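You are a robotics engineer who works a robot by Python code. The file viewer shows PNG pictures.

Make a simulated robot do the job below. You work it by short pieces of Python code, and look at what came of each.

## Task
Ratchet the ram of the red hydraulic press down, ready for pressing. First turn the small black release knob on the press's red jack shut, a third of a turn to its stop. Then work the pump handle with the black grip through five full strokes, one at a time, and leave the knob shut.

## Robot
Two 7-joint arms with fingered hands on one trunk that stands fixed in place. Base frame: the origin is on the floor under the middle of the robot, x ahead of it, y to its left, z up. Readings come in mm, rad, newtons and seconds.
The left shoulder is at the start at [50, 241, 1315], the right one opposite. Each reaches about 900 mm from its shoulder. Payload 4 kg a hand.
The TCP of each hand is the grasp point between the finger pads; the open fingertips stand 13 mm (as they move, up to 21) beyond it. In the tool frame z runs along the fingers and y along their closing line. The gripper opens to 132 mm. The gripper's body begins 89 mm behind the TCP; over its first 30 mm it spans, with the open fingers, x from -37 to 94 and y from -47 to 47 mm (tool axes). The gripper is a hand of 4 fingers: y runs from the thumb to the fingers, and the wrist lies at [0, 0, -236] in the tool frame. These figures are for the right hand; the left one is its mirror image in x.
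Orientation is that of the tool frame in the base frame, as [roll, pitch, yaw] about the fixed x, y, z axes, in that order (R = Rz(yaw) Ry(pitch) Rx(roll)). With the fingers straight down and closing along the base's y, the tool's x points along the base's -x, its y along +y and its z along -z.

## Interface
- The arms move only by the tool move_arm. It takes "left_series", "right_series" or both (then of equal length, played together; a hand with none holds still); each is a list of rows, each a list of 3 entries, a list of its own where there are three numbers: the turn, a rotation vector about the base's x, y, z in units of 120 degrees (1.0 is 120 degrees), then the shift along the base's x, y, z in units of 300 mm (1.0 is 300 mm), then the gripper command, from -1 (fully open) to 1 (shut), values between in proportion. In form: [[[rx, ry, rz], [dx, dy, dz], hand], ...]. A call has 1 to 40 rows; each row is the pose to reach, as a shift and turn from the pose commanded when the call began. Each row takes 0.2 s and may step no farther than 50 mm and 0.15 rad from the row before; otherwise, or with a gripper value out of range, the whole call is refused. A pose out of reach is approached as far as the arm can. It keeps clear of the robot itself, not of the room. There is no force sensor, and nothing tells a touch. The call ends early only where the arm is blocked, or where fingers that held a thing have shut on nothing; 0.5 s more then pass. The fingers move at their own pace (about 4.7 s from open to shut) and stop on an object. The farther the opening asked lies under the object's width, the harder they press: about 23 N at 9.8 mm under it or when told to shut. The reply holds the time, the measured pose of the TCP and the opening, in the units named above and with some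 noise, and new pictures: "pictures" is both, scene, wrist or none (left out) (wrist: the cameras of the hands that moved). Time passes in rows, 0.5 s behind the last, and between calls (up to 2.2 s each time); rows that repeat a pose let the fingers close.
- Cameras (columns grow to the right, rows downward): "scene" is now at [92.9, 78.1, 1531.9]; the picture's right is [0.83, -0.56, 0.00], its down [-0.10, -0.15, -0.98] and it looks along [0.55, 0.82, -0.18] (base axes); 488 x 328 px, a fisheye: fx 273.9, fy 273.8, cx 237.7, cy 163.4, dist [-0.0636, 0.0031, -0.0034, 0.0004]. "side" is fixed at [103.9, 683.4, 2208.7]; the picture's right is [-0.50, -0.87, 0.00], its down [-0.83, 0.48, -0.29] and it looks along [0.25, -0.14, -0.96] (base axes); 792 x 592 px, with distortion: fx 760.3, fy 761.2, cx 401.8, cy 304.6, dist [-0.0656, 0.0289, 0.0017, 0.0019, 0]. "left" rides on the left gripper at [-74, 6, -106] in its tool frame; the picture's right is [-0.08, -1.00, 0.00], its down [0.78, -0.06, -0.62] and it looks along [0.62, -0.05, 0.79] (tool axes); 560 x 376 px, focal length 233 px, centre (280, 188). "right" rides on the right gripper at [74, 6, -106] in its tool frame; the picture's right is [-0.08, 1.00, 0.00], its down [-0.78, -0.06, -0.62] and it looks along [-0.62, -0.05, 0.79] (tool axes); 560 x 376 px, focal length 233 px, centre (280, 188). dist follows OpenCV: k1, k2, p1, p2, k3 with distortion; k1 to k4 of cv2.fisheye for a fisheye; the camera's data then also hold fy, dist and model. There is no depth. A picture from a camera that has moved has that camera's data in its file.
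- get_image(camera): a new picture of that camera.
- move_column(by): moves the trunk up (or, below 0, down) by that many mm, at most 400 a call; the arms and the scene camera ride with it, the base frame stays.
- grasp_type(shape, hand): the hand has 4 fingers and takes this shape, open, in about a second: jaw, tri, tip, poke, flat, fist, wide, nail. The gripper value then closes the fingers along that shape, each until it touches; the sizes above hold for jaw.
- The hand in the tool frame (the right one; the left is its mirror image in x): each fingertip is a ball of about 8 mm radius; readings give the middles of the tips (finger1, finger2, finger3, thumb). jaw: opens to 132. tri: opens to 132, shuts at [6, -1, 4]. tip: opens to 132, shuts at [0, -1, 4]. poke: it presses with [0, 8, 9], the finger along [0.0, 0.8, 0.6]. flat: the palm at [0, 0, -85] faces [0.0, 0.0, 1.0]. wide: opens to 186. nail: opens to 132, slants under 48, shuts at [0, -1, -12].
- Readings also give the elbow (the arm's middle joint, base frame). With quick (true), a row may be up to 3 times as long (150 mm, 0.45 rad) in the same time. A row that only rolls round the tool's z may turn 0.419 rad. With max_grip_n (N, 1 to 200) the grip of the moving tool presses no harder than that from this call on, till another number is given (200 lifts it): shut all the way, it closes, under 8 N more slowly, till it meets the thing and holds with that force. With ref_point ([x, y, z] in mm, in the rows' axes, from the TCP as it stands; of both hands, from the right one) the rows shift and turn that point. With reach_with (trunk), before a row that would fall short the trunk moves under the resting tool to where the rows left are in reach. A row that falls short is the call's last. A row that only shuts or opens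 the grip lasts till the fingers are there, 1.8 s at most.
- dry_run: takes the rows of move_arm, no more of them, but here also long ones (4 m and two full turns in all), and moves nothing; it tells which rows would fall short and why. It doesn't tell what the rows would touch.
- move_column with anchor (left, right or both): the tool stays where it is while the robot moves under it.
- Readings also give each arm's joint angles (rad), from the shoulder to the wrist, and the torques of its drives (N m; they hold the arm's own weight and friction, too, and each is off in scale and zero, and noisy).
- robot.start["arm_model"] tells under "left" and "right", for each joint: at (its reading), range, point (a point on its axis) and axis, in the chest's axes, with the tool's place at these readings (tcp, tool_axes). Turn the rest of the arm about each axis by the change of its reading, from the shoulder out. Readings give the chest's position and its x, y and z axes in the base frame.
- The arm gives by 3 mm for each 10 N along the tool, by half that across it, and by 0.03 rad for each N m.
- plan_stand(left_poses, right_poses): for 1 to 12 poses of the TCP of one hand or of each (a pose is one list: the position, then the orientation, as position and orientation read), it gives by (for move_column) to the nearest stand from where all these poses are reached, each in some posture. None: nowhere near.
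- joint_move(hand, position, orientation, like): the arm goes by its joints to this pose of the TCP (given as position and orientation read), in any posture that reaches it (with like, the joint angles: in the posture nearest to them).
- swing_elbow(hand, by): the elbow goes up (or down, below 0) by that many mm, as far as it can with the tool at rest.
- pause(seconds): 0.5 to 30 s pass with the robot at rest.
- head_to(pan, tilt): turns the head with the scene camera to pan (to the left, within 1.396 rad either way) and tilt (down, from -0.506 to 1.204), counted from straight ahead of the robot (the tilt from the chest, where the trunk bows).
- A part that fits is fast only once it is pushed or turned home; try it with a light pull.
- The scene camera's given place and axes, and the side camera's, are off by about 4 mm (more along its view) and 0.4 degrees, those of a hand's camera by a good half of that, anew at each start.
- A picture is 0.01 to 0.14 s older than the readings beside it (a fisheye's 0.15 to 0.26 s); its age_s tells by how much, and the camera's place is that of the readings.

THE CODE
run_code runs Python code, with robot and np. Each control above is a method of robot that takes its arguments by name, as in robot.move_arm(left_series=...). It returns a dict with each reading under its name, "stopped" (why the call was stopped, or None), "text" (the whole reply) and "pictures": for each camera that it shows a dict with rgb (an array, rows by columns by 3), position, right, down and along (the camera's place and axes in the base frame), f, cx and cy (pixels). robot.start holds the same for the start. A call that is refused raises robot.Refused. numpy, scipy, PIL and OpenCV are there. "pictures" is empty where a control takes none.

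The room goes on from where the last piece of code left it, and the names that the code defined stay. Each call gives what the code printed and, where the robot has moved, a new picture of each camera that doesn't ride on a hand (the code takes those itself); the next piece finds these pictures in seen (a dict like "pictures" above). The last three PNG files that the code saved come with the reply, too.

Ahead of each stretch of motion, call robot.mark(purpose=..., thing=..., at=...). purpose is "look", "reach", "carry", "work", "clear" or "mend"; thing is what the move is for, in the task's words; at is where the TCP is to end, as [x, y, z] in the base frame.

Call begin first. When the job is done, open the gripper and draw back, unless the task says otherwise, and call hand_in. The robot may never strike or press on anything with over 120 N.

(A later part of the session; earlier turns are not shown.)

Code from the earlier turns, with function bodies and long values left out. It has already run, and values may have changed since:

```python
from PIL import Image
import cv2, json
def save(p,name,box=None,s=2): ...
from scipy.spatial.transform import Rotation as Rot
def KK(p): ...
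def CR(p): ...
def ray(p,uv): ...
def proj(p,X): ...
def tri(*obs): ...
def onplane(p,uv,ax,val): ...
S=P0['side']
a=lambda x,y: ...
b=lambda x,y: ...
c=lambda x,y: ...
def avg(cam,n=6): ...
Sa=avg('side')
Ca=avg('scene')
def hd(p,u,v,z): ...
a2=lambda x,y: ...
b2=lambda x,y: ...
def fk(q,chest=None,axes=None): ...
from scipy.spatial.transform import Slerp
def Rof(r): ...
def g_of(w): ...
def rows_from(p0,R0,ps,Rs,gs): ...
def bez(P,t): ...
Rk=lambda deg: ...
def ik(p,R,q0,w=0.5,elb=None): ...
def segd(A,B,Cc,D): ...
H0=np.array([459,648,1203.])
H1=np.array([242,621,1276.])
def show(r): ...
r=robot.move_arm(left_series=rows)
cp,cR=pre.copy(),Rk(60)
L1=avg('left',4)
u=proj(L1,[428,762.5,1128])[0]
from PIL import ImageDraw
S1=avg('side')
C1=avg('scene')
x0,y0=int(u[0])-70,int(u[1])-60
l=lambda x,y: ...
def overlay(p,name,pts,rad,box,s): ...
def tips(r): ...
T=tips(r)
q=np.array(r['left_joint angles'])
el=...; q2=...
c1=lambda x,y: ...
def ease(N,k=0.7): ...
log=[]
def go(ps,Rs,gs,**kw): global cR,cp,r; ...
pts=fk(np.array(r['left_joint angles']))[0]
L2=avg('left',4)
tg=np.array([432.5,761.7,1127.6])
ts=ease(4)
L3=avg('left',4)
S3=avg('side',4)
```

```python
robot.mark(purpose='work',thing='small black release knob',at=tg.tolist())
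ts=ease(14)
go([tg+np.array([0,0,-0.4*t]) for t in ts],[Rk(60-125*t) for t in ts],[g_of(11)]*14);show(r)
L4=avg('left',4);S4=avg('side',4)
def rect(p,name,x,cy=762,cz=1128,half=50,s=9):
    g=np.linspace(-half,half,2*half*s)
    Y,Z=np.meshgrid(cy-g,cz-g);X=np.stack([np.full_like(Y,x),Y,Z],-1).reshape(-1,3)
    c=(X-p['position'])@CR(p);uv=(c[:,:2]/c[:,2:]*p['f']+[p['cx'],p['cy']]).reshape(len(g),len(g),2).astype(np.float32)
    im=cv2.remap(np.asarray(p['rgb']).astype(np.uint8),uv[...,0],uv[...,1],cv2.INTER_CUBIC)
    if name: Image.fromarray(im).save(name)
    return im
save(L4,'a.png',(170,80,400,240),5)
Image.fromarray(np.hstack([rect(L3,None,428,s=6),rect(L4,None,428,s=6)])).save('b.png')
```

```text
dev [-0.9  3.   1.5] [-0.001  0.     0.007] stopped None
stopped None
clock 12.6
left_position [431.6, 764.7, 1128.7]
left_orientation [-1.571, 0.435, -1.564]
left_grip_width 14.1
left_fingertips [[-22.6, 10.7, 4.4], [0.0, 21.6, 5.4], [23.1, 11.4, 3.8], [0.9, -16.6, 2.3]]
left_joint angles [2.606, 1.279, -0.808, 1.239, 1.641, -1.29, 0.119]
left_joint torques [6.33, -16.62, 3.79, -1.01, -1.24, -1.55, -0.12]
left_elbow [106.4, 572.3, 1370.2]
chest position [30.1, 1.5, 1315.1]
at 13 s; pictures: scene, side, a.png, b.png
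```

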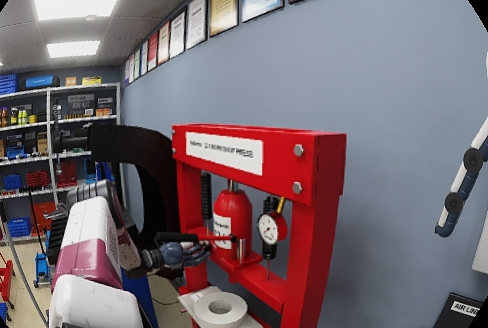

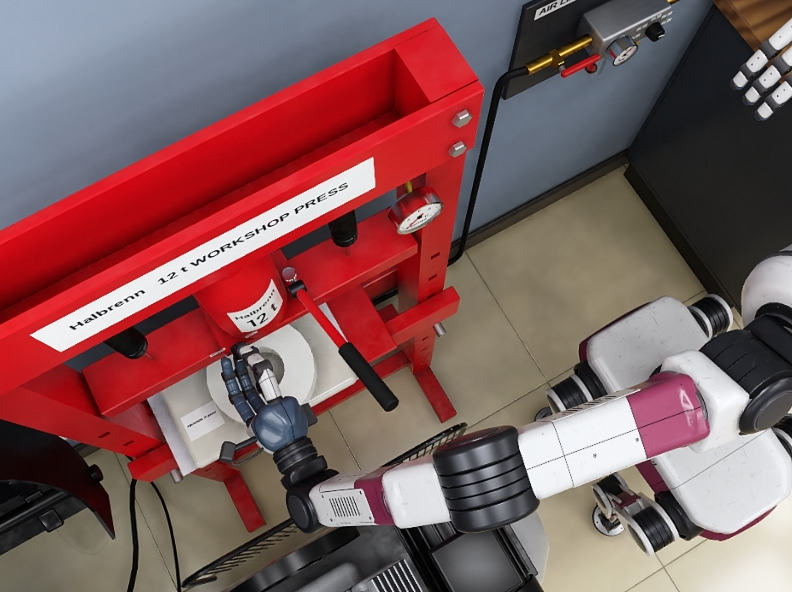

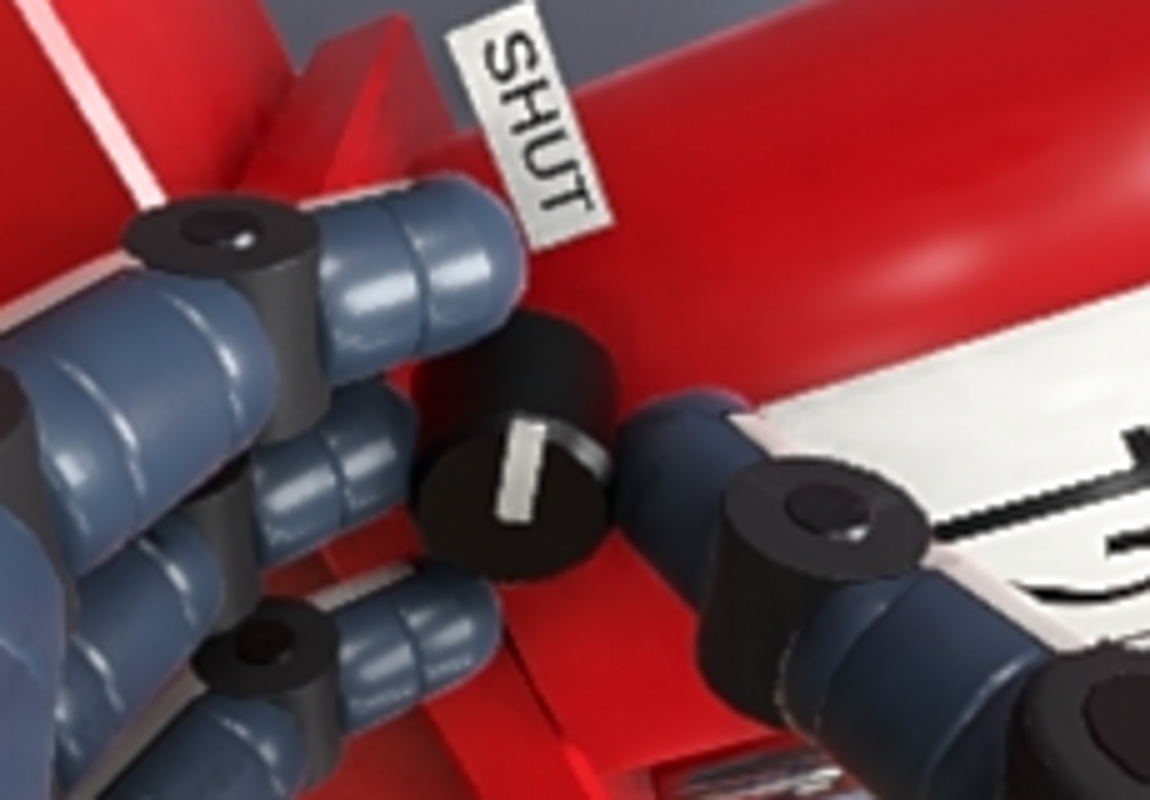

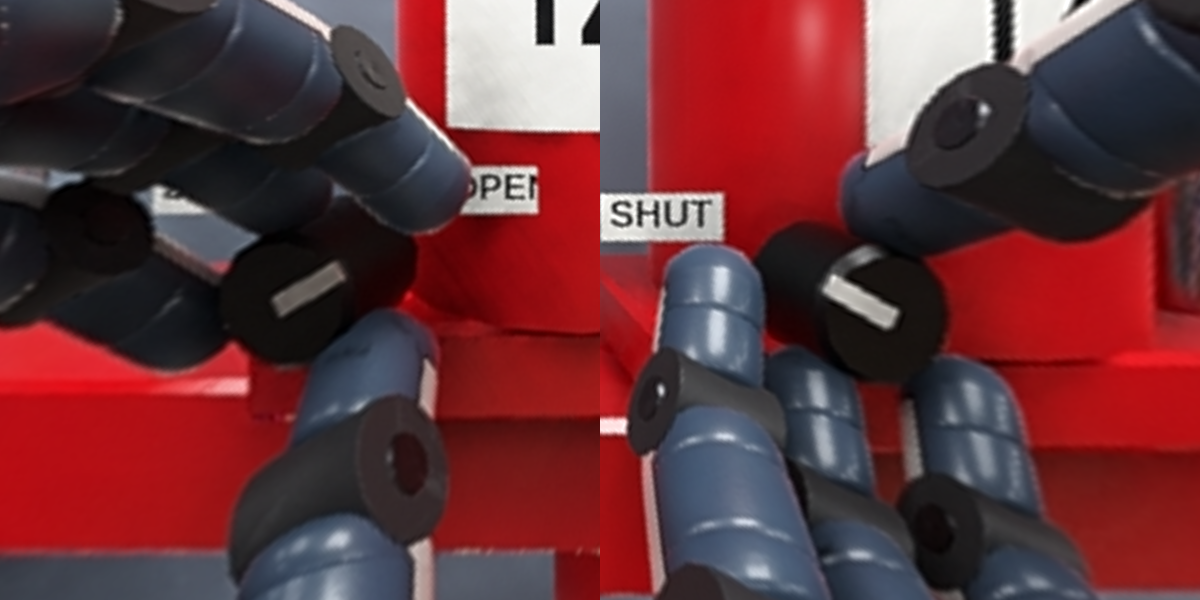

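```python
def pointer_angle(p,cy=762,cz=1128):
    im=rect(p,None,428,cy,cz,half=18,s=12).astype(float);g=im.min(2)
    H=g.shape[0];yy,xx=np.mgrid[:H,:H];core=np.hypot(xx-H/2,yy-H/2)<5*12
    th=0.6*np.percentile(g[core],95);n,lab=cv2.connectedComponents((g>th).astype(np.uint8))
    k=np.bincount(lab[core&(lab>0)]).argmax();m=(lab==k)
    P=np.stack([xx[m],-yy[m]],1).astype(float);w,v=np.linalg.eigh(np.cov(P.T));d=v[:,1]*np.sign(v[1,1])
    return round(np.degrees(np.arctan2(d[0],d[1])),1),(np.sqrt(12*w)/12).round(1)
for p in (L1,L2,L3,L4): print(pointer_angle(p))
H0=np.array([458.9,647.8,1203.]);Hs=np.array([343,631.6,1239.]);H1=np.array([241.5,619.1,1270.4])
hu=(H1-H0)/np.linalg.norm(H1-H0);print(hu,np.linalg.norm(H1-H0),np.linalg.norm(Hs-H0),np.degrees(np.arcsin(hu[2])),np.degrees(np.arctan2(-hu[1],-hu[0])))
print('dia',np.linalg.norm(onplane(S,a(716,603),2,1240)-onplane(S,a(765,568),2,1240)),np.linalg.norm(onplane(S,a(897,838),2,1270)-onplane(S,a(953,797),2,1270)))
save(S1,'a.png',(275,255,415,425),7)
```

```text
(np.float64(60.2), array([ 3.6, 12. ]))
(np.float64(60.5), array([ 3.6, 12.8]))
(np.float64(59.8), array([ 3.5, 12.6]))
(np.float64(-60.0), array([ 3.7, 13. ]))
[-0.948 -0.125  0.294] 229.41057081137302 122.43876020280503 17.085378325330954 7.520399240695107
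dia 19.73448757885547 21.53415891090244
at 13 s; pictures: a.png
```

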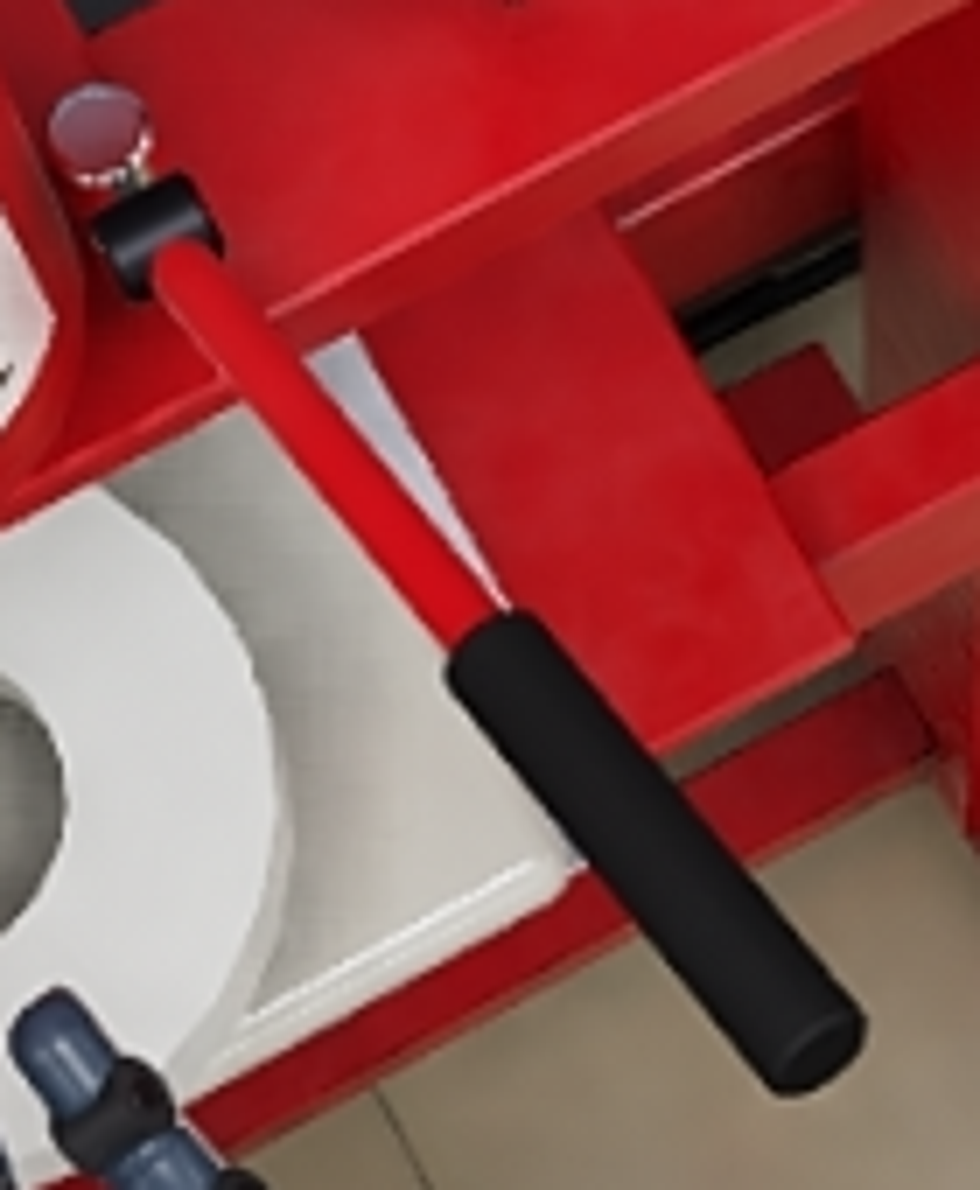

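```python
hh=np.cross(hu,[0,0,1]);hh/=np.linalg.norm(hh);hn=np.cross(hh,hu);print(hh,hn)
RG=190.
def hpose(th,dl,side=0):
    Rg=Rot.from_rotvec(hh*np.radians(dl))*Rot.from_matrix(np.array([-hh,-hn,-hu]).T)
    Q=Rot.from_rotvec(-hh*th)
    return H0+Q.apply(hu*RG-hn*1.0)+hh*side,Q*Rg
def topre(dl):
    pg,Rg=hpose(0,dl,62)
    ps=[cp.copy(),cp+[-6,0,0],cp+[-22,0,0]];Rs=[cR]*3;gs=[g_of(40),g_of(42),g_of(44)]
    sl=Slerp([0,1],Rot.concatenate([cR,Rg]));N=13;s0=ps[-1]
    for i in range(N):
        u_=(i+1)/N;t=u_+0.7*u_*u_*(1-u_)
        ps.append(bez([s0,s0+[-90,0,0],pg+hh*70+[0,0,-15],pg],t));Rs.append(sl(3*t*t-2*t**3));gs.append(g_of(44+16*t))
    return ps,Rs,gs
for dl in (0,10,20):
    ps,Rs,gs=topre(dl)
    ex=[hpose(0,dl,30)]+[hpose(t,dl) for t in np.arange(0,0.91,0.1)]
    ps+=[e[0] for e in ex];Rs+=[e[1] for e in ex];gs+=[0]*len(ex)
    print(dl,robot.dry_run(left_series=rows_from(cp,cR,ps,Rs,gs))['text'])
    q=np.array(r['left_joint angles'])
    for i,(p,R) in enumerate(zip(ps,Rs)):
        q,e,el=ik(p,R,q);pts=fk(q)[0]
        if i%3==2: print(i,p.round(),q.round(2),round(e,1),el.round(),pts[5].round(),round(segd(pts[3],pts[5],H0,H1)))
```

```text
[-0.131  0.991  0.   ] [0.291 0.038 0.956]
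0 every row is in reach
left fingertips at the last pose, as now bent (base frame): [[311.0, 652.0, 1089.0], [321.0, 630.0, 1082.0], [317.0, 606.0, 1089.0], [298.0, 627.0, 1111.0]]
2 [ 410.  762. 1127.] [ 2.62  1.26 -0.9   1.27  1.67 -1.37  0.11] 0.0 [ 107.  575. 1376.] [ 174.  762. 1127.] 112
5 [ 347.  759. 1147.] [ 2.67  1.14 -1.19  1.43  1.77 -1.54  0.18] 0.0 [ 113.  564. 1414.] [ 111.  752. 1157.] 135
8 [ 297.  747. 1195.] [ 2.71  0.93 -1.43  1.65  1.8  -1.61  0.39] 0.0 [ 129.  533. 1478.] [  65.  726. 1232.] 165
11 [ 273.  721. 1238.] [ 2.72  0.74 -1.56  1.83  1.76 -1.63  0.58] 0.0 [ 145.  494. 1527.] [  47.  693. 1299.] 192
14 [ 270.  692. 1256.] [ 2.72  0.63 -1.6   1.95  1.73 -1.63  0.62] 0.0 [ 156.  467. 1551.] [  46.  662. 1325.] 200
17 [ 279.  624. 1258.] [ 2.71  0.5  -1.57  2.2   1.74 -1.64  0.5 ] 0.0 [ 170.  431. 1574.] [  55.  594. 1327.] 197
20 [ 271.  623. 1202.] [ 2.81  0.87 -1.5   2.15  1.79 -1.82  0.16] 0.0 [ 116.  522. 1501.] [  36.  592. 1201.] 188
23 [ 279.  624. 1146.] [ 2.89  1.24 -1.38  1.93  1.75 -1.95 -0.03] 0.0 [  76.  575. 1392.] [  56.  595. 1075.] 177
26 [ 304.  627. 1095.] [ 2.97  1.6  -1.21  1.58  1.66 -1.99 -0.07] 0.0 [  53.  583. 1273.] [111. 602. 961.] 188
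10 every row is in reach
left fingertips at the last pose, as now bent (base frame): [[310.0, 651.0, 1087.0], [319.0, 629.0, 1079.0], [316.0, 606.0, 1087.0], [301.0, 627.0, 1112.0]]
2 [ 410.  762. 1127.] [ 2.62  1.26 -0.9   1.27  1.67 -1.37  0.11] 0.0 [ 107.  575. 1376.] [ 174.  762. 1127.] 112
5 [ 347.  759. 1147.] [ 2.67  1.12 -1.2   1.45  1.77 -1.52  0.18] 0.0 [ 116.  562. 1420.] [ 112.  751. 1164.] 134
8 [ 297.  747. 1195.] [ 2.69  0.87 -1.45  1.67  1.77 -1.55  0.43] 0.0 [ 139.  522. 1491.] [  70.  724. 1255.] 166
11 [ 273.  721. 1238.] [ 2.67  0.66 -1.57  1.82  1.69 -1.54  0.67] 0.0 [ 164.  474. 1540.] [  59.  693. 1334.] 195
14 [ 270.  692. 1256.] [ 2.66  0.54 -1.61  1.93  1.65 -1.54  0.73] 0.0 [ 178.  444. 1561.] [  61.  664. 1363.] 204
17 [ 279.  624. 1258.] [ 2.65  0.39 -1.59  2.18  1.67 -1.54  0.63] 0.0 [ 194.  400. 1583.] [  70.  596. 1365.] 197
20 [ 271.  623. 1202.] [ 2.76  0.74 -1.52  2.18  1.77 -1.69  0.26] 0.0 [ 137.  495. 1529.] [  40.  592. 1242.] 190
23 [ 279.  624. 1146.] [ 2.85  1.12 -1.4   2.01  1.78 -1.84  0.02] 0.0 [  90.  563. 1429.] [  47.  593. 1115.] 177
26 [ 304.  627. 1095.] [ 2.94  1.48 -1.27  1.71  1.71 -1.91 -0.07] 0.0 [  59.  585. 1313.] [ 91. 599. 997.] 180
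20 every row is in reach
left fingertips at the last pose, as now bent (base frame): [[308.0, 651.0, 1086.0], [316.0, 629.0, 1077.0], [314.0, 606.0, 1086.0], [304.0, 627.0, 1112.0]]
2 [ 410.  762. 1127.] [ 2.62  1.26 -0.9   1.27  1.67 -1.37  0.11] 0.0 [ 107.  575. 1376.] [ 174.  762. 1127.] 112
5 [ 347.  759. 1147.] [ 2.67  1.1  -1.21  1.46  1.77 -1.5   0.19] 0.0 [ 119.  559. 1426.] [ 112.  750. 1171.] 133
8 [ 297.  747. 1195.] [ 2.66  0.81 -1.45  1.69  1.74 -1.49  0.48] 0.0 [ 151.  511. 1502.] [  77.  723. 1277.] 165
11 [ 273.  721. 1238.] [ 2.61  0.59 -1.58  1.8   1.62 -1.47  0.77] 0.0 [ 185.  456. 1546.] [  76.  695. 1366.] 197
14 [ 270.  692. 1256.] [ 2.59  0.47 -1.62  1.89  1.56 -1.47  0.85] 0.0 [ 202.  423. 1563.] [  83.  667. 1398.] 207
17 [ 279.  624. 1258.] [ 2.58  0.3  -1.61  2.14  1.58 -1.47  0.77] 0.0 [ 219.  372. 1583.] [  92.  599. 1400.] 199
20 [ 271.  623. 1202.] [ 2.7   0.62 -1.52  2.2   1.74 -1.58  0.37] 0.0 [ 163.  464. 1550.] [  50.  594. 1282.] 187
23 [ 279.  624. 1146.] [ 2.79  0.99 -1.41  2.09  1.8  -1.73  0.09] 0.0 [ 110.  545. 1464.] [  45.  593. 1157.] 175
26 [ 304.  627. 1095.] [ 2.87  1.36 -1.27  1.82  1.75 -1.81 -0.05] 0.0 [  70.  582. 1353.] [  77.  597. 1035.] 173
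at 13 s; pictures: scene, side
```

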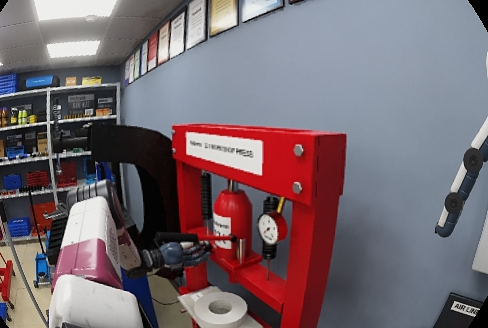

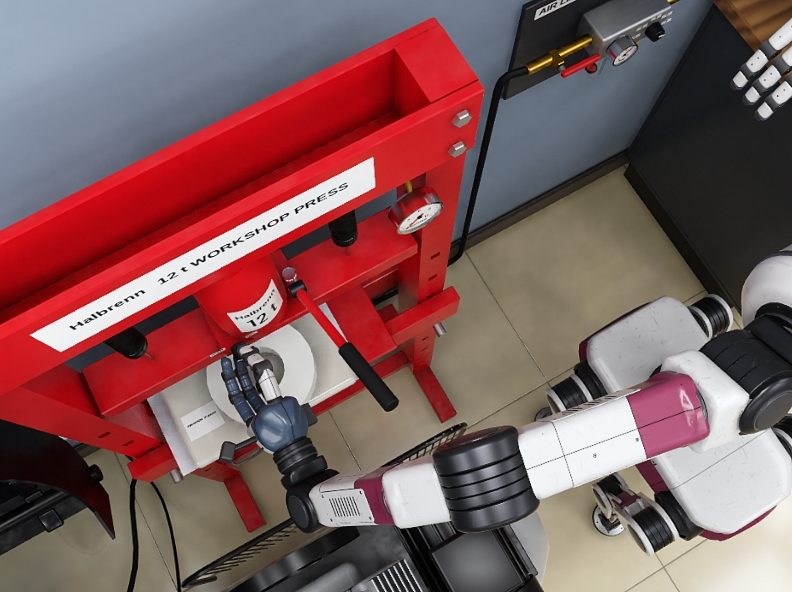

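```python
DL=10
ps,Rs,gs=topre(DL)
robot.mark(purpose='reach',thing='pump handle with the black grip',at=ps[-1].round().tolist())
go(ps,Rs,gs);show(r)
L5=avg('left',4);S5=avg('side',4);C5=avg('scene',4)
overlay(L5,'a.png',[H0,Hs,H1,H0+hu*RG],[11,10,10,10],(0,0,560,376),2)
save(S5,'b.png',(200,255,430,485),5)
print('knob',pointer_angle(L5))
```

```text
dev [ 0.359 -0.459  1.035] [-0.001 -0.004  0.003] stopped None
stopped None
clock 17.3
left_position [270.8, 685.0, 1258.9]
left_orientation [-2.04, -0.001, -1.437]
left_grip_width 58.7
left_fingertips [[-23.1, 36.6, 5.3], [-0.2, 37.1, 4.7], [22.8, 37.6, 4.2], [0.1, -38.9, 3.6]]
left_joint angles [2.648, 0.522, -1.613, 1.957, 1.66, -1.552, 0.726]
left_joint torques [5.83, -11.7, -2.88, -4.24, 0.54, -0.77, -0.07]
left_elbow [182.5, 438.3, 1563.8]
chest position [29.8, 0.5, 1315.4]
knob (np.float64(70.3), array([16.5, 19. ]))
at 17 s; pictures: scene, side, a.png, b.png
```

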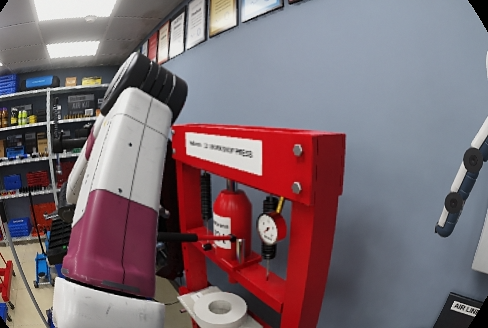

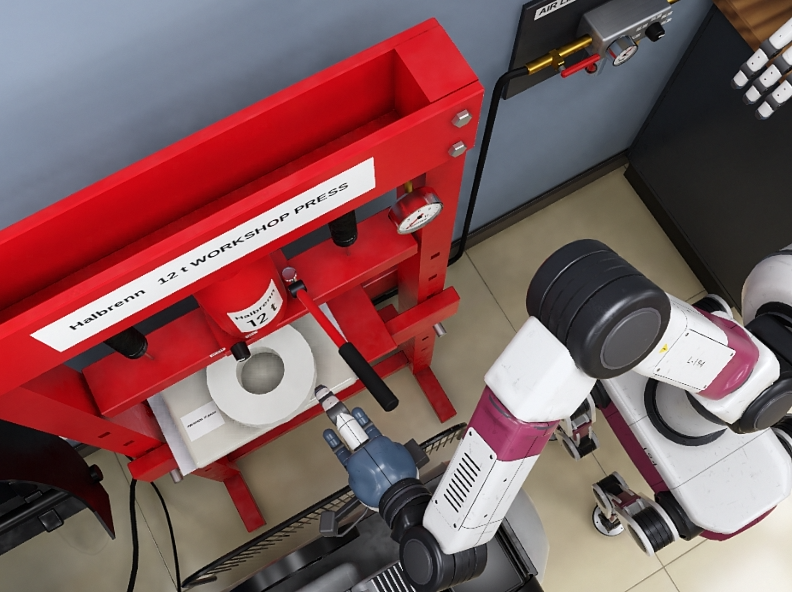

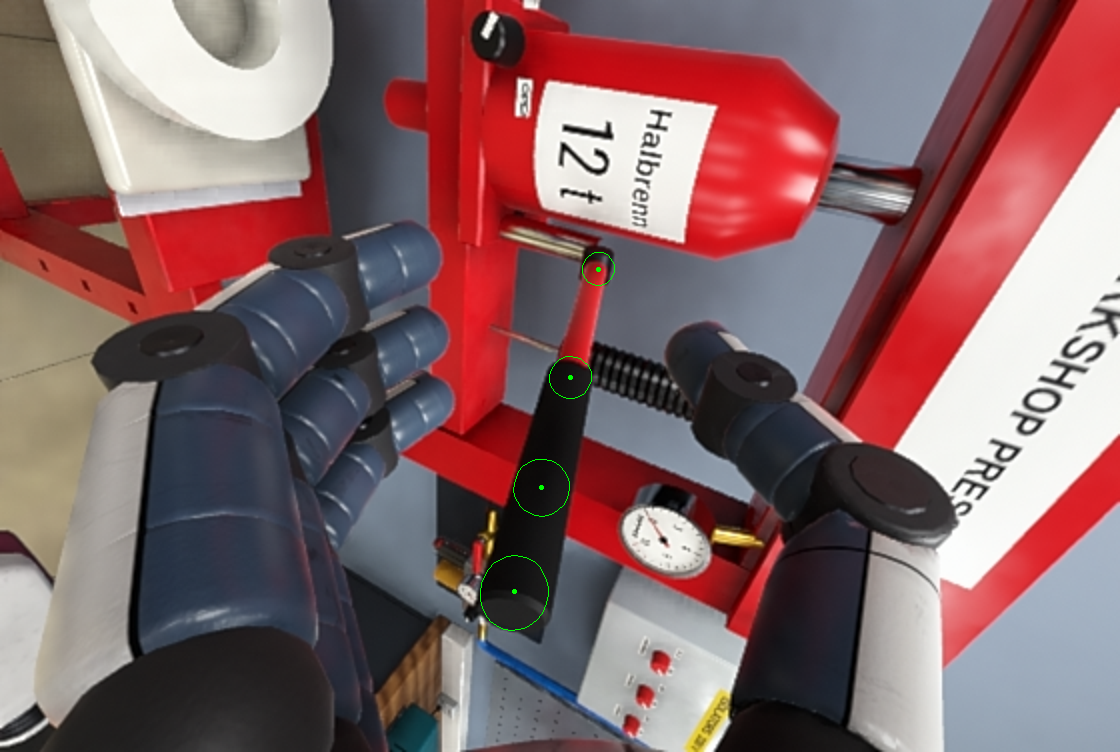

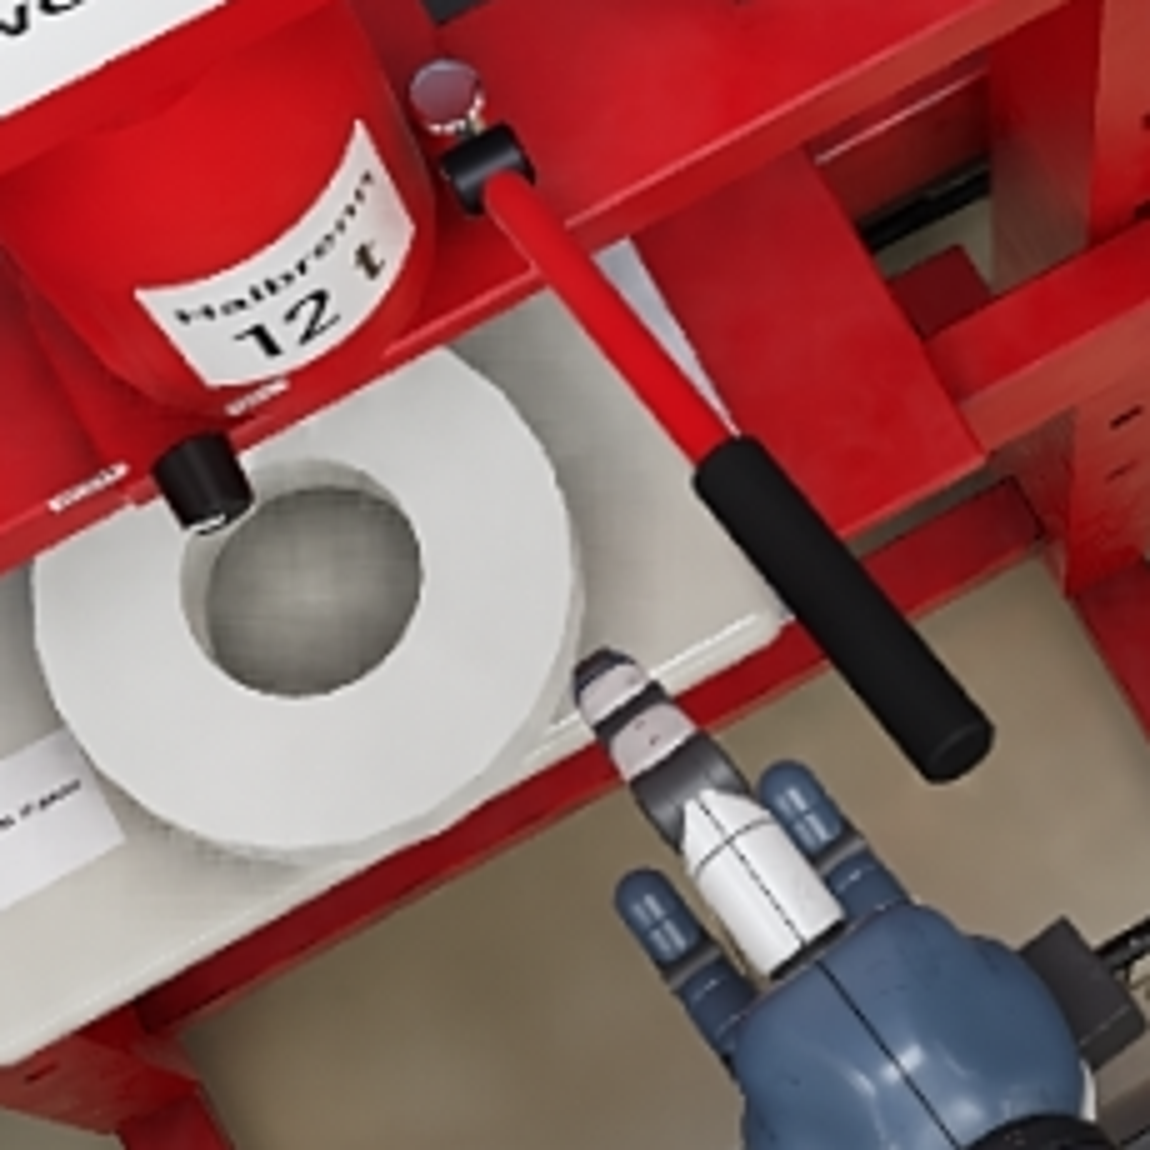

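```python
k=onplane(L5,c(488,35),0,428);print(k,pointer_angle(L5,k[1],k[2]))
def hpose(th,dl=10,side=0):
    Rg=Rot.from_rotvec(hh*np.radians(dl))*Rot.from_matrix(np.array([-hh,-hn,-hu]).T)
    Q=Rot.from_rotvec(-hh*th)
    return H0+Q.apply(hu*197+hn*2.0)+hh*side,Q*Rg
pg,Rg=hpose(0)
robot.mark(purpose='reach',thing='pump handle with the black grip',at=pg.round().tolist())
ts=ease(5)
go([cp+(pg-cp)*t for t in ts]+[pg],[Rg]*6,[g_of(60-18*t*t) for t in ts]+[g_of(7)]);show(r)
L6=avg('left',4);S6=avg('side',4);C6=avg('scene',4)
overlay(L6,'a.png',[H0,Hs,H1],[11,10,10],(0,0,560,376),2)
save(S6,'b.png',(275,255,455,455),5)
```

```text
[ 428.   767.3 1125.9] (np.float64(-57.8), array([ 4.5, 12.3]))
dev [ 2.304 -1.232  1.81 ] [-0.001 -0.004  0.001] stopped None
stopped None
clock 20.1
left_position [275.1, 622.0, 1264.6]
left_orientation [-2.04, -0.001, -1.439]
left_grip_width 14.9
left_fingertips [[-23.5, 5.4, 1.5], [-0.1, 20.1, 6.8], [22.7, 5.4, 1.2], [-0.1, -10.9, 1.2]]
left_joint angles [2.646, 0.38, -1.614, 2.183, 1.655, -1.559, 0.641]
left_joint torques [5.53, -9.31, -3.52, -3.01, 0.4, -0.03, -0.11]
left_elbow [194.0, 396.8, 1585.0]
chest position [30.0, 0.3, 1315.2]
at 20 s; pictures: scene, side, a.png, b.png
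```

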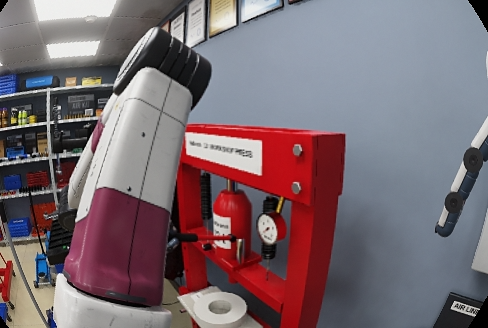

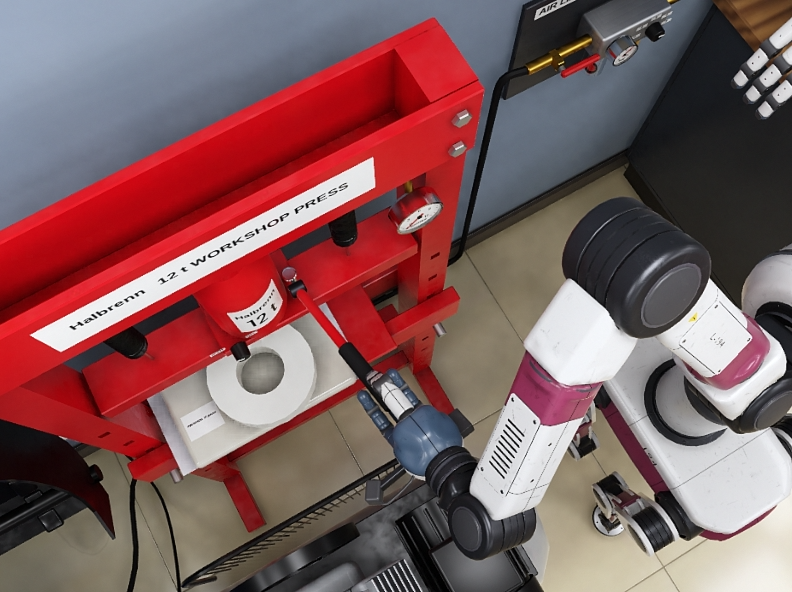

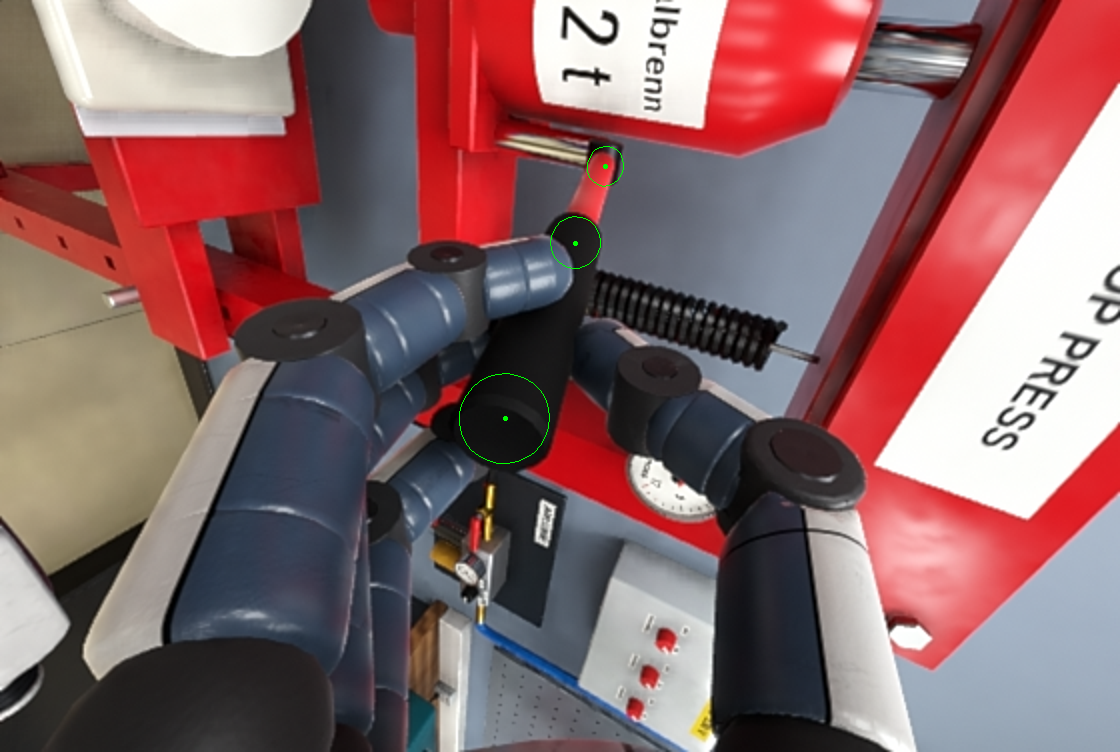

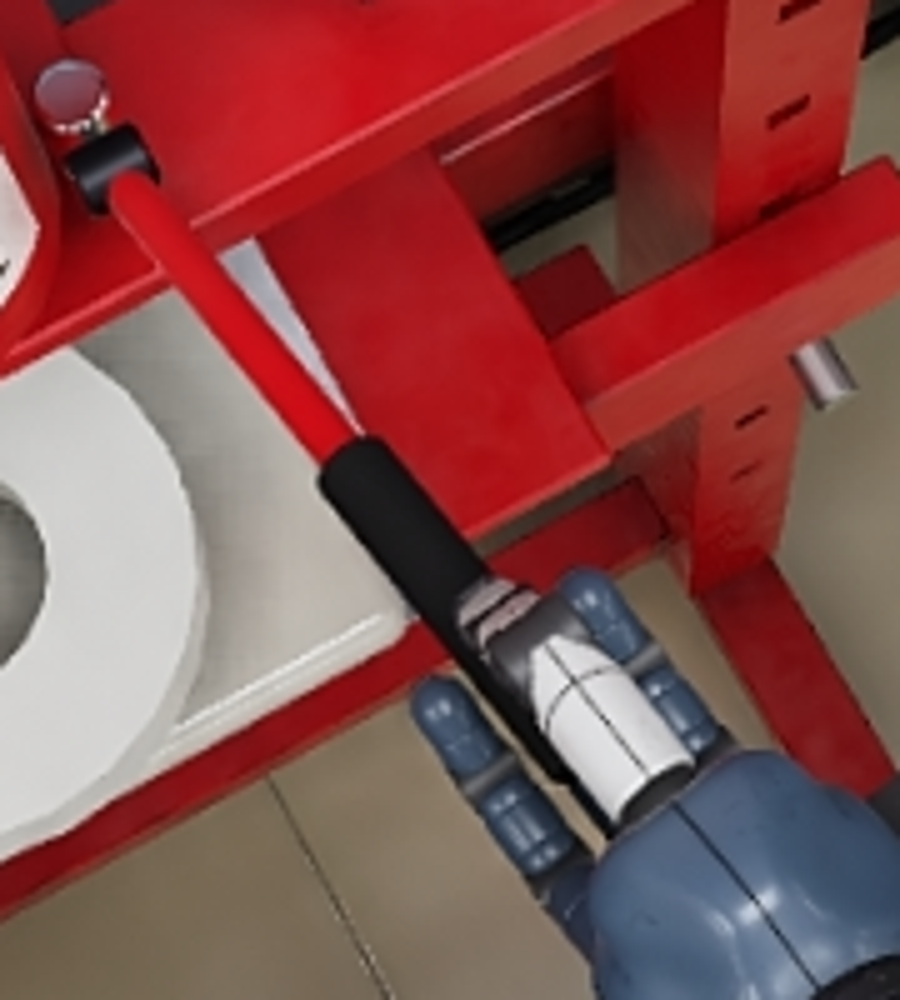

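```python
def Jv(pts,ax,X,upto): 
    J=np.zeros((3,7))
    for i in range(upto): J[:,i]=np.cross(ax[i],X-pts[i])/1000
    return J
def greg(rr):
    pts,ax,t,T=fk(np.array(rr['left_joint angles']))
    return np.array([Jv(pts,ax,pts[2],2)[2],Jv(pts,ax,pts[3],3)[2],Jv(pts,ax,pts[5],4)[2],Jv(pts,ax,t,7)[2]]).T*9.81,Jv(pts,ax,t,7)
free=[robot.start,log[0][2],log[3][2]]
A_=np.vstack([greg(x)[0] for x in free]);b_=np.concatenate([x['left_joint torques'] for x in free])
gm=np.linalg.lstsq(A_,b_,rcond=None)[0];print(gm,(A_@gm-b_).reshape(-1,7))
def ang(X):
    v=X-H0;return np.arctan2(-v@hn,v@hu)
T0=tips(r);th_thumb0=ang(T0[3]);th_f0=ang(T0[1])
def status(rr,th):
    G,J=greg(rr);F=np.linalg.lstsq(J.T,np.array(rr['left_joint torques'])-G@gm,rcond=None)[0]
    Q=Rot.from_rotvec(-hh*th);T=tips(rr)
    print('cmd %.3f thumb %.3f finger %.3f | side %.1f rad %.1f | push down %.1f out %.1f left %.1f'%(th,ang(T[3])-th_thumb0,ang(T[1])-th_f0,(T[3]-H0)@hh,np.linalg.norm(T[3]-H0),-F@Q.apply(hn),F@Q.apply(hu),F@hh),rr['left_fingertips'],rr['left_joint torques'])
status(r,0)
TH=0.
def arc(to,N,k=0.7):
    global TH
    P=[hpose(TH+(to-TH)*t) for t in ease(N,k)]
    go([p[0] for p in P],[p[1] for p in P],[g_of(7)]*N);TH=to;status(r,TH)
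robot.mark(purpose='work',thing='pump handle with the black grip',at=hpose(0.3)[0].round().tolist())
arc(0.3,6);print(r['left_joint angles'],r['left_elbow'])
def look():
    Q=Rot.from_rotvec(-hh*TH);P=[H0+Q.apply(x-H0) for x in (H0,Hs,H1)]
    Lx=avg('left',2);Sx=avg('side',2)
    overlay(Lx,'a.png',P,[11,10,10],(0,0,560,376),2);overlay(Sx,'b.png',P,[11,10,10],(275,255,455,455),5)
    return Lx,Sx
_=look()
```

```text
[2.29  2.253 1.423 0.564] [[-0.785  0.314 -0.292 -0.086  0.008 -0.027  0.07 ]
 [ 0.011 -0.271  0.098 -0.166  0.059 -0.19   0.11 ]
 [-0.556 -0.432 -0.158  0.355  0.233 -0.103  0.07 ]]
cmd 0.000 thumb 0.000 finger 0.000 | side -1.4 rad 193.0 | push down 1.9 out 1.8 left 0.4 [[-23.5, 5.4, 1.5], [-0.1, 20.1, 6.8], [22.7, 5.4, 1.2], [-0.1, -10.9, 1.2]] [5.53, -9.31, -3.52, -3.01, 0.4, -0.03, -0.11]
dev [0.209 0.184 1.555] [ 0.    -0.002 -0.   ] stopped None
cmd 0.300 thumb 0.290 finger 0.297 | side -0.0 rad 193.0 | push down 7.5 out -3.5 left -0.6 [[-23.0, 6.5, 2.0], [-0.1, 18.9, 6.7], [22.5, 7.4, 1.3], [0.2, -13.9, 2.1]] [2.0, -11.2, -0.58, -1.26, -0.42, 0.36, -0.16]
[2.773, 0.738, -1.543, 2.189, 1.756, -1.71, 0.262] [135.5, 493.4, 1531.6]
at 22 s; pictures: scene, side, a.png, b.png
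```

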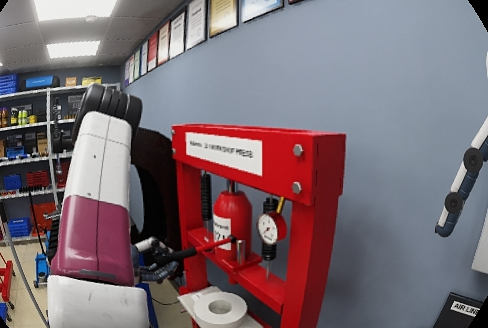

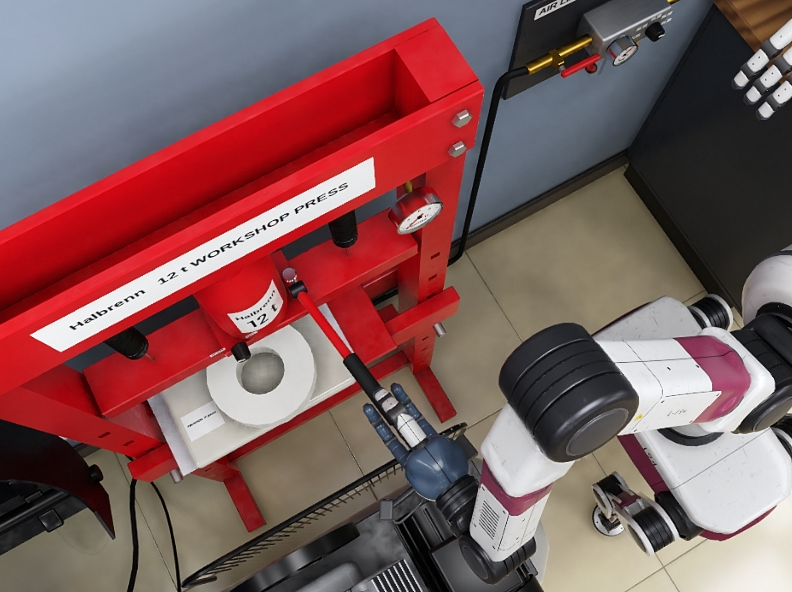

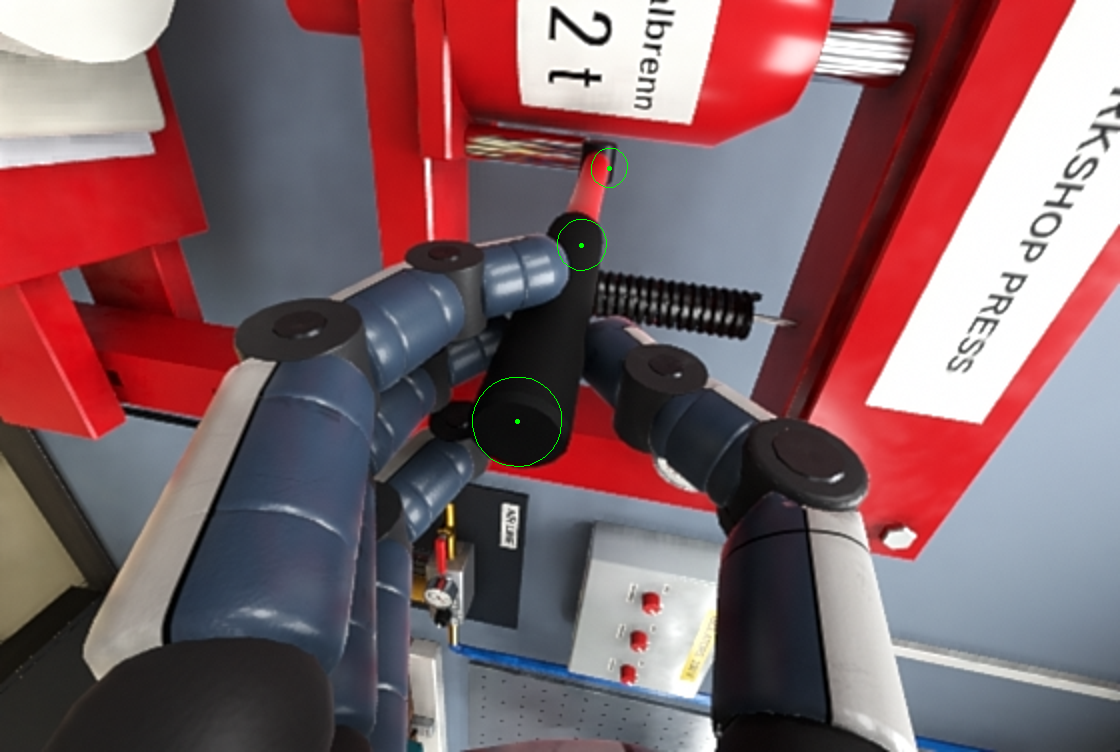

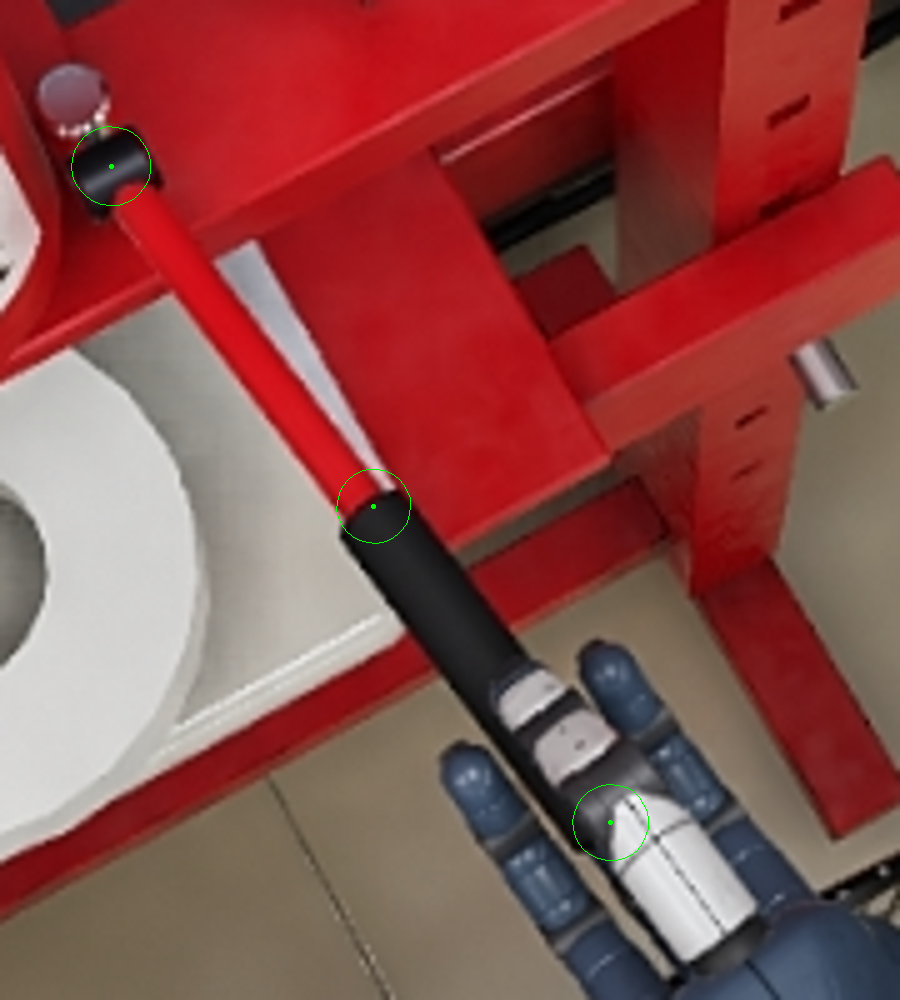

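```python
from scipy.ndimage import map_coordinates,gaussian_filter
def jack_drop(ref,cur,box,xpl):
    us=[(x,y) for x in range(box[0],box[2]) for y in range(box[1],box[3])]
    X=np.array([(lambda o,d:o+d*(xpl-o[0])/d[0])(*ray(ref,u_)) for u_ in us]);us=np.array(us)
    g0=gaussian_filter(np.asarray(ref['rgb'],float)[...,1],.7);g1=gaussian_filter(np.asarray(cur['rgb'],float)[...,1],.7)
    v0=g0[us[:,1],us[:,0]];best=[]
    for dz in np.arange(-3,70,0.25):
        uv=proj(cur,X-[0,0,dz]);v=map_coordinates(g1,[uv[:,1],uv[:,0]],order=1);best.append((np.corrcoef(v,v0)[0,1],dz))
    m=max(best);return float(m[1]),round(float(m[0]),3)
def drop():
    Sx=avg('side',2);Cx=avg('scene',2)
    d1=jack_drop(S5,Sx,(236,305,275,330),458);d2=jack_drop(C5,Cx,(215,212,233,231),462)
    print('drop side',d1,'scene',d2);return d1[0]
print(jack_drop(S5,S6,(236,305,275,330),458),jack_drop(C5,C6,(215,212,233,231),462))
drop()
```

```text
(0.0, 1.0) (0.25, 0.999)
drop side (3.5, 0.996) scene (3.25, 0.997)
at 22 s; pictures: none, as the robot has not moved
```

```python
H00=H0.copy();Hs0=Hs.copy();H10=H1.copy();D=0.
def setD(d):
    global H0,Hs,H1,D
    D=d;H0=H00-[0,0,d];Hs=Hs0-[0,0,d];H1=H10-[0,0,d]
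def arcrows(th0,th1,d0,d1,N,k=0.7):
    P=[]
    for t in ease(N,k):
        setD(d0+(d1-d0)*t);P.append(hpose(th0+(th1-th0)*t))
    return P
def arc(to,dto,N,k=0.7):
    global TH
    P=arcrows(TH,to,D,dto,N,k)
    go([p[0] for p in P],[p[1] for p in P],[g_of(7)]*N);TH=to;status(r,TH)
def push():
    G,J=greg(r);F=np.linalg.lstsq(J.T,np.array(r['left_joint torques'])-G@gm,rcond=None)[0]
    return -F@Rot.from_rotvec(-hh*TH).apply(hn)
robot.mark(purpose='work',thing='pump handle with the black grip',at=hpose(0.6)[0].round().tolist())
for th in (0.46,0.54,0.62,0.70,0.78):
    arc(th,12*(th-0.012),3 if th<0.5 else 2)
    lag=TH-(ang(tips(r)[3])-th_thumb0);dd=drop()
    if r['stopped'] or push()>17 or lag>0.04: break
_=look()
```

```text
dev [-2.426  1.089  2.939] [-0.004 -0.007  0.003] stopped None
cmd 0.460 thumb 0.442 finger 0.448 | side 1.3 rad 195.3 | push down 9.5 out -2.4 left 0.7 [[-23.0, 6.5, 2.0], [-0.1, 18.9, 6.7], [22.5, 7.4, 1.3], [0.2, -13.9, 2.1]] [1.53, -11.77, -0.79, -0.78, 0.07, 0.84, -0.18]
drop side (5.75, 0.998) scene (6.0, 0.995)
dev [-1.302 -1.104  3.267] [-0.003  0.    -0.002] stopped None
cmd 0.540 thumb 0.520 finger 0.527 | side -1.1 rad 194.0 | push down 11.1 out -3.8 left -0.7 [[-23.0, 6.5, 2.0], [-0.1, 18.9, 6.7], [22.5, 7.4, 1.3], [0.2, -13.9, 2.1]] [1.61, -12.16, 0.2, -0.58, -0.45, 1.06, -0.12]
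drop side (6.75, 0.996) scene (6.75, 0.996)
dev [-1.793 -1.358  3.906] [ 0.002 -0.005 -0.001] stopped None
cmd 0.620 thumb 0.596 finger 0.603 | side -1.3 rad 194.2 | push down 12.4 out -7.1 left 2.5 [[-23.0, 6.5, 2.0], [-0.1, 18.9, 6.7], [22.5, 7.4, 1.3], [0.2, -13.9, 2.1]] [2.35, -13.51, 1.02, -1.32, 0.45, 1.37, -0.12]
drop side (7.75, 0.996) scene (7.5, 0.994)
dev [-5.374 -1.468  8.258] [ 0.008 -0.015  0.004] stopped None
cmd 0.700 thumb 0.603 finger 0.613 | side -1.1 rad 194.2 | push down 29.6 out -7.2 left 0.5 [[-22.2, 5.1, 1.7], [-0.3, 11.1, 4.2], [22.9, 6.5, 1.6], [0.2, -22.8, 4.0]] [0.59, -9.6, 0.88, -0.21, 0.12, 5.44, -0.13]
drop side (8.5, 0.996) scene (8.25, 0.993)
at 26 s; pictures: scene, side, a.png, b.png
```

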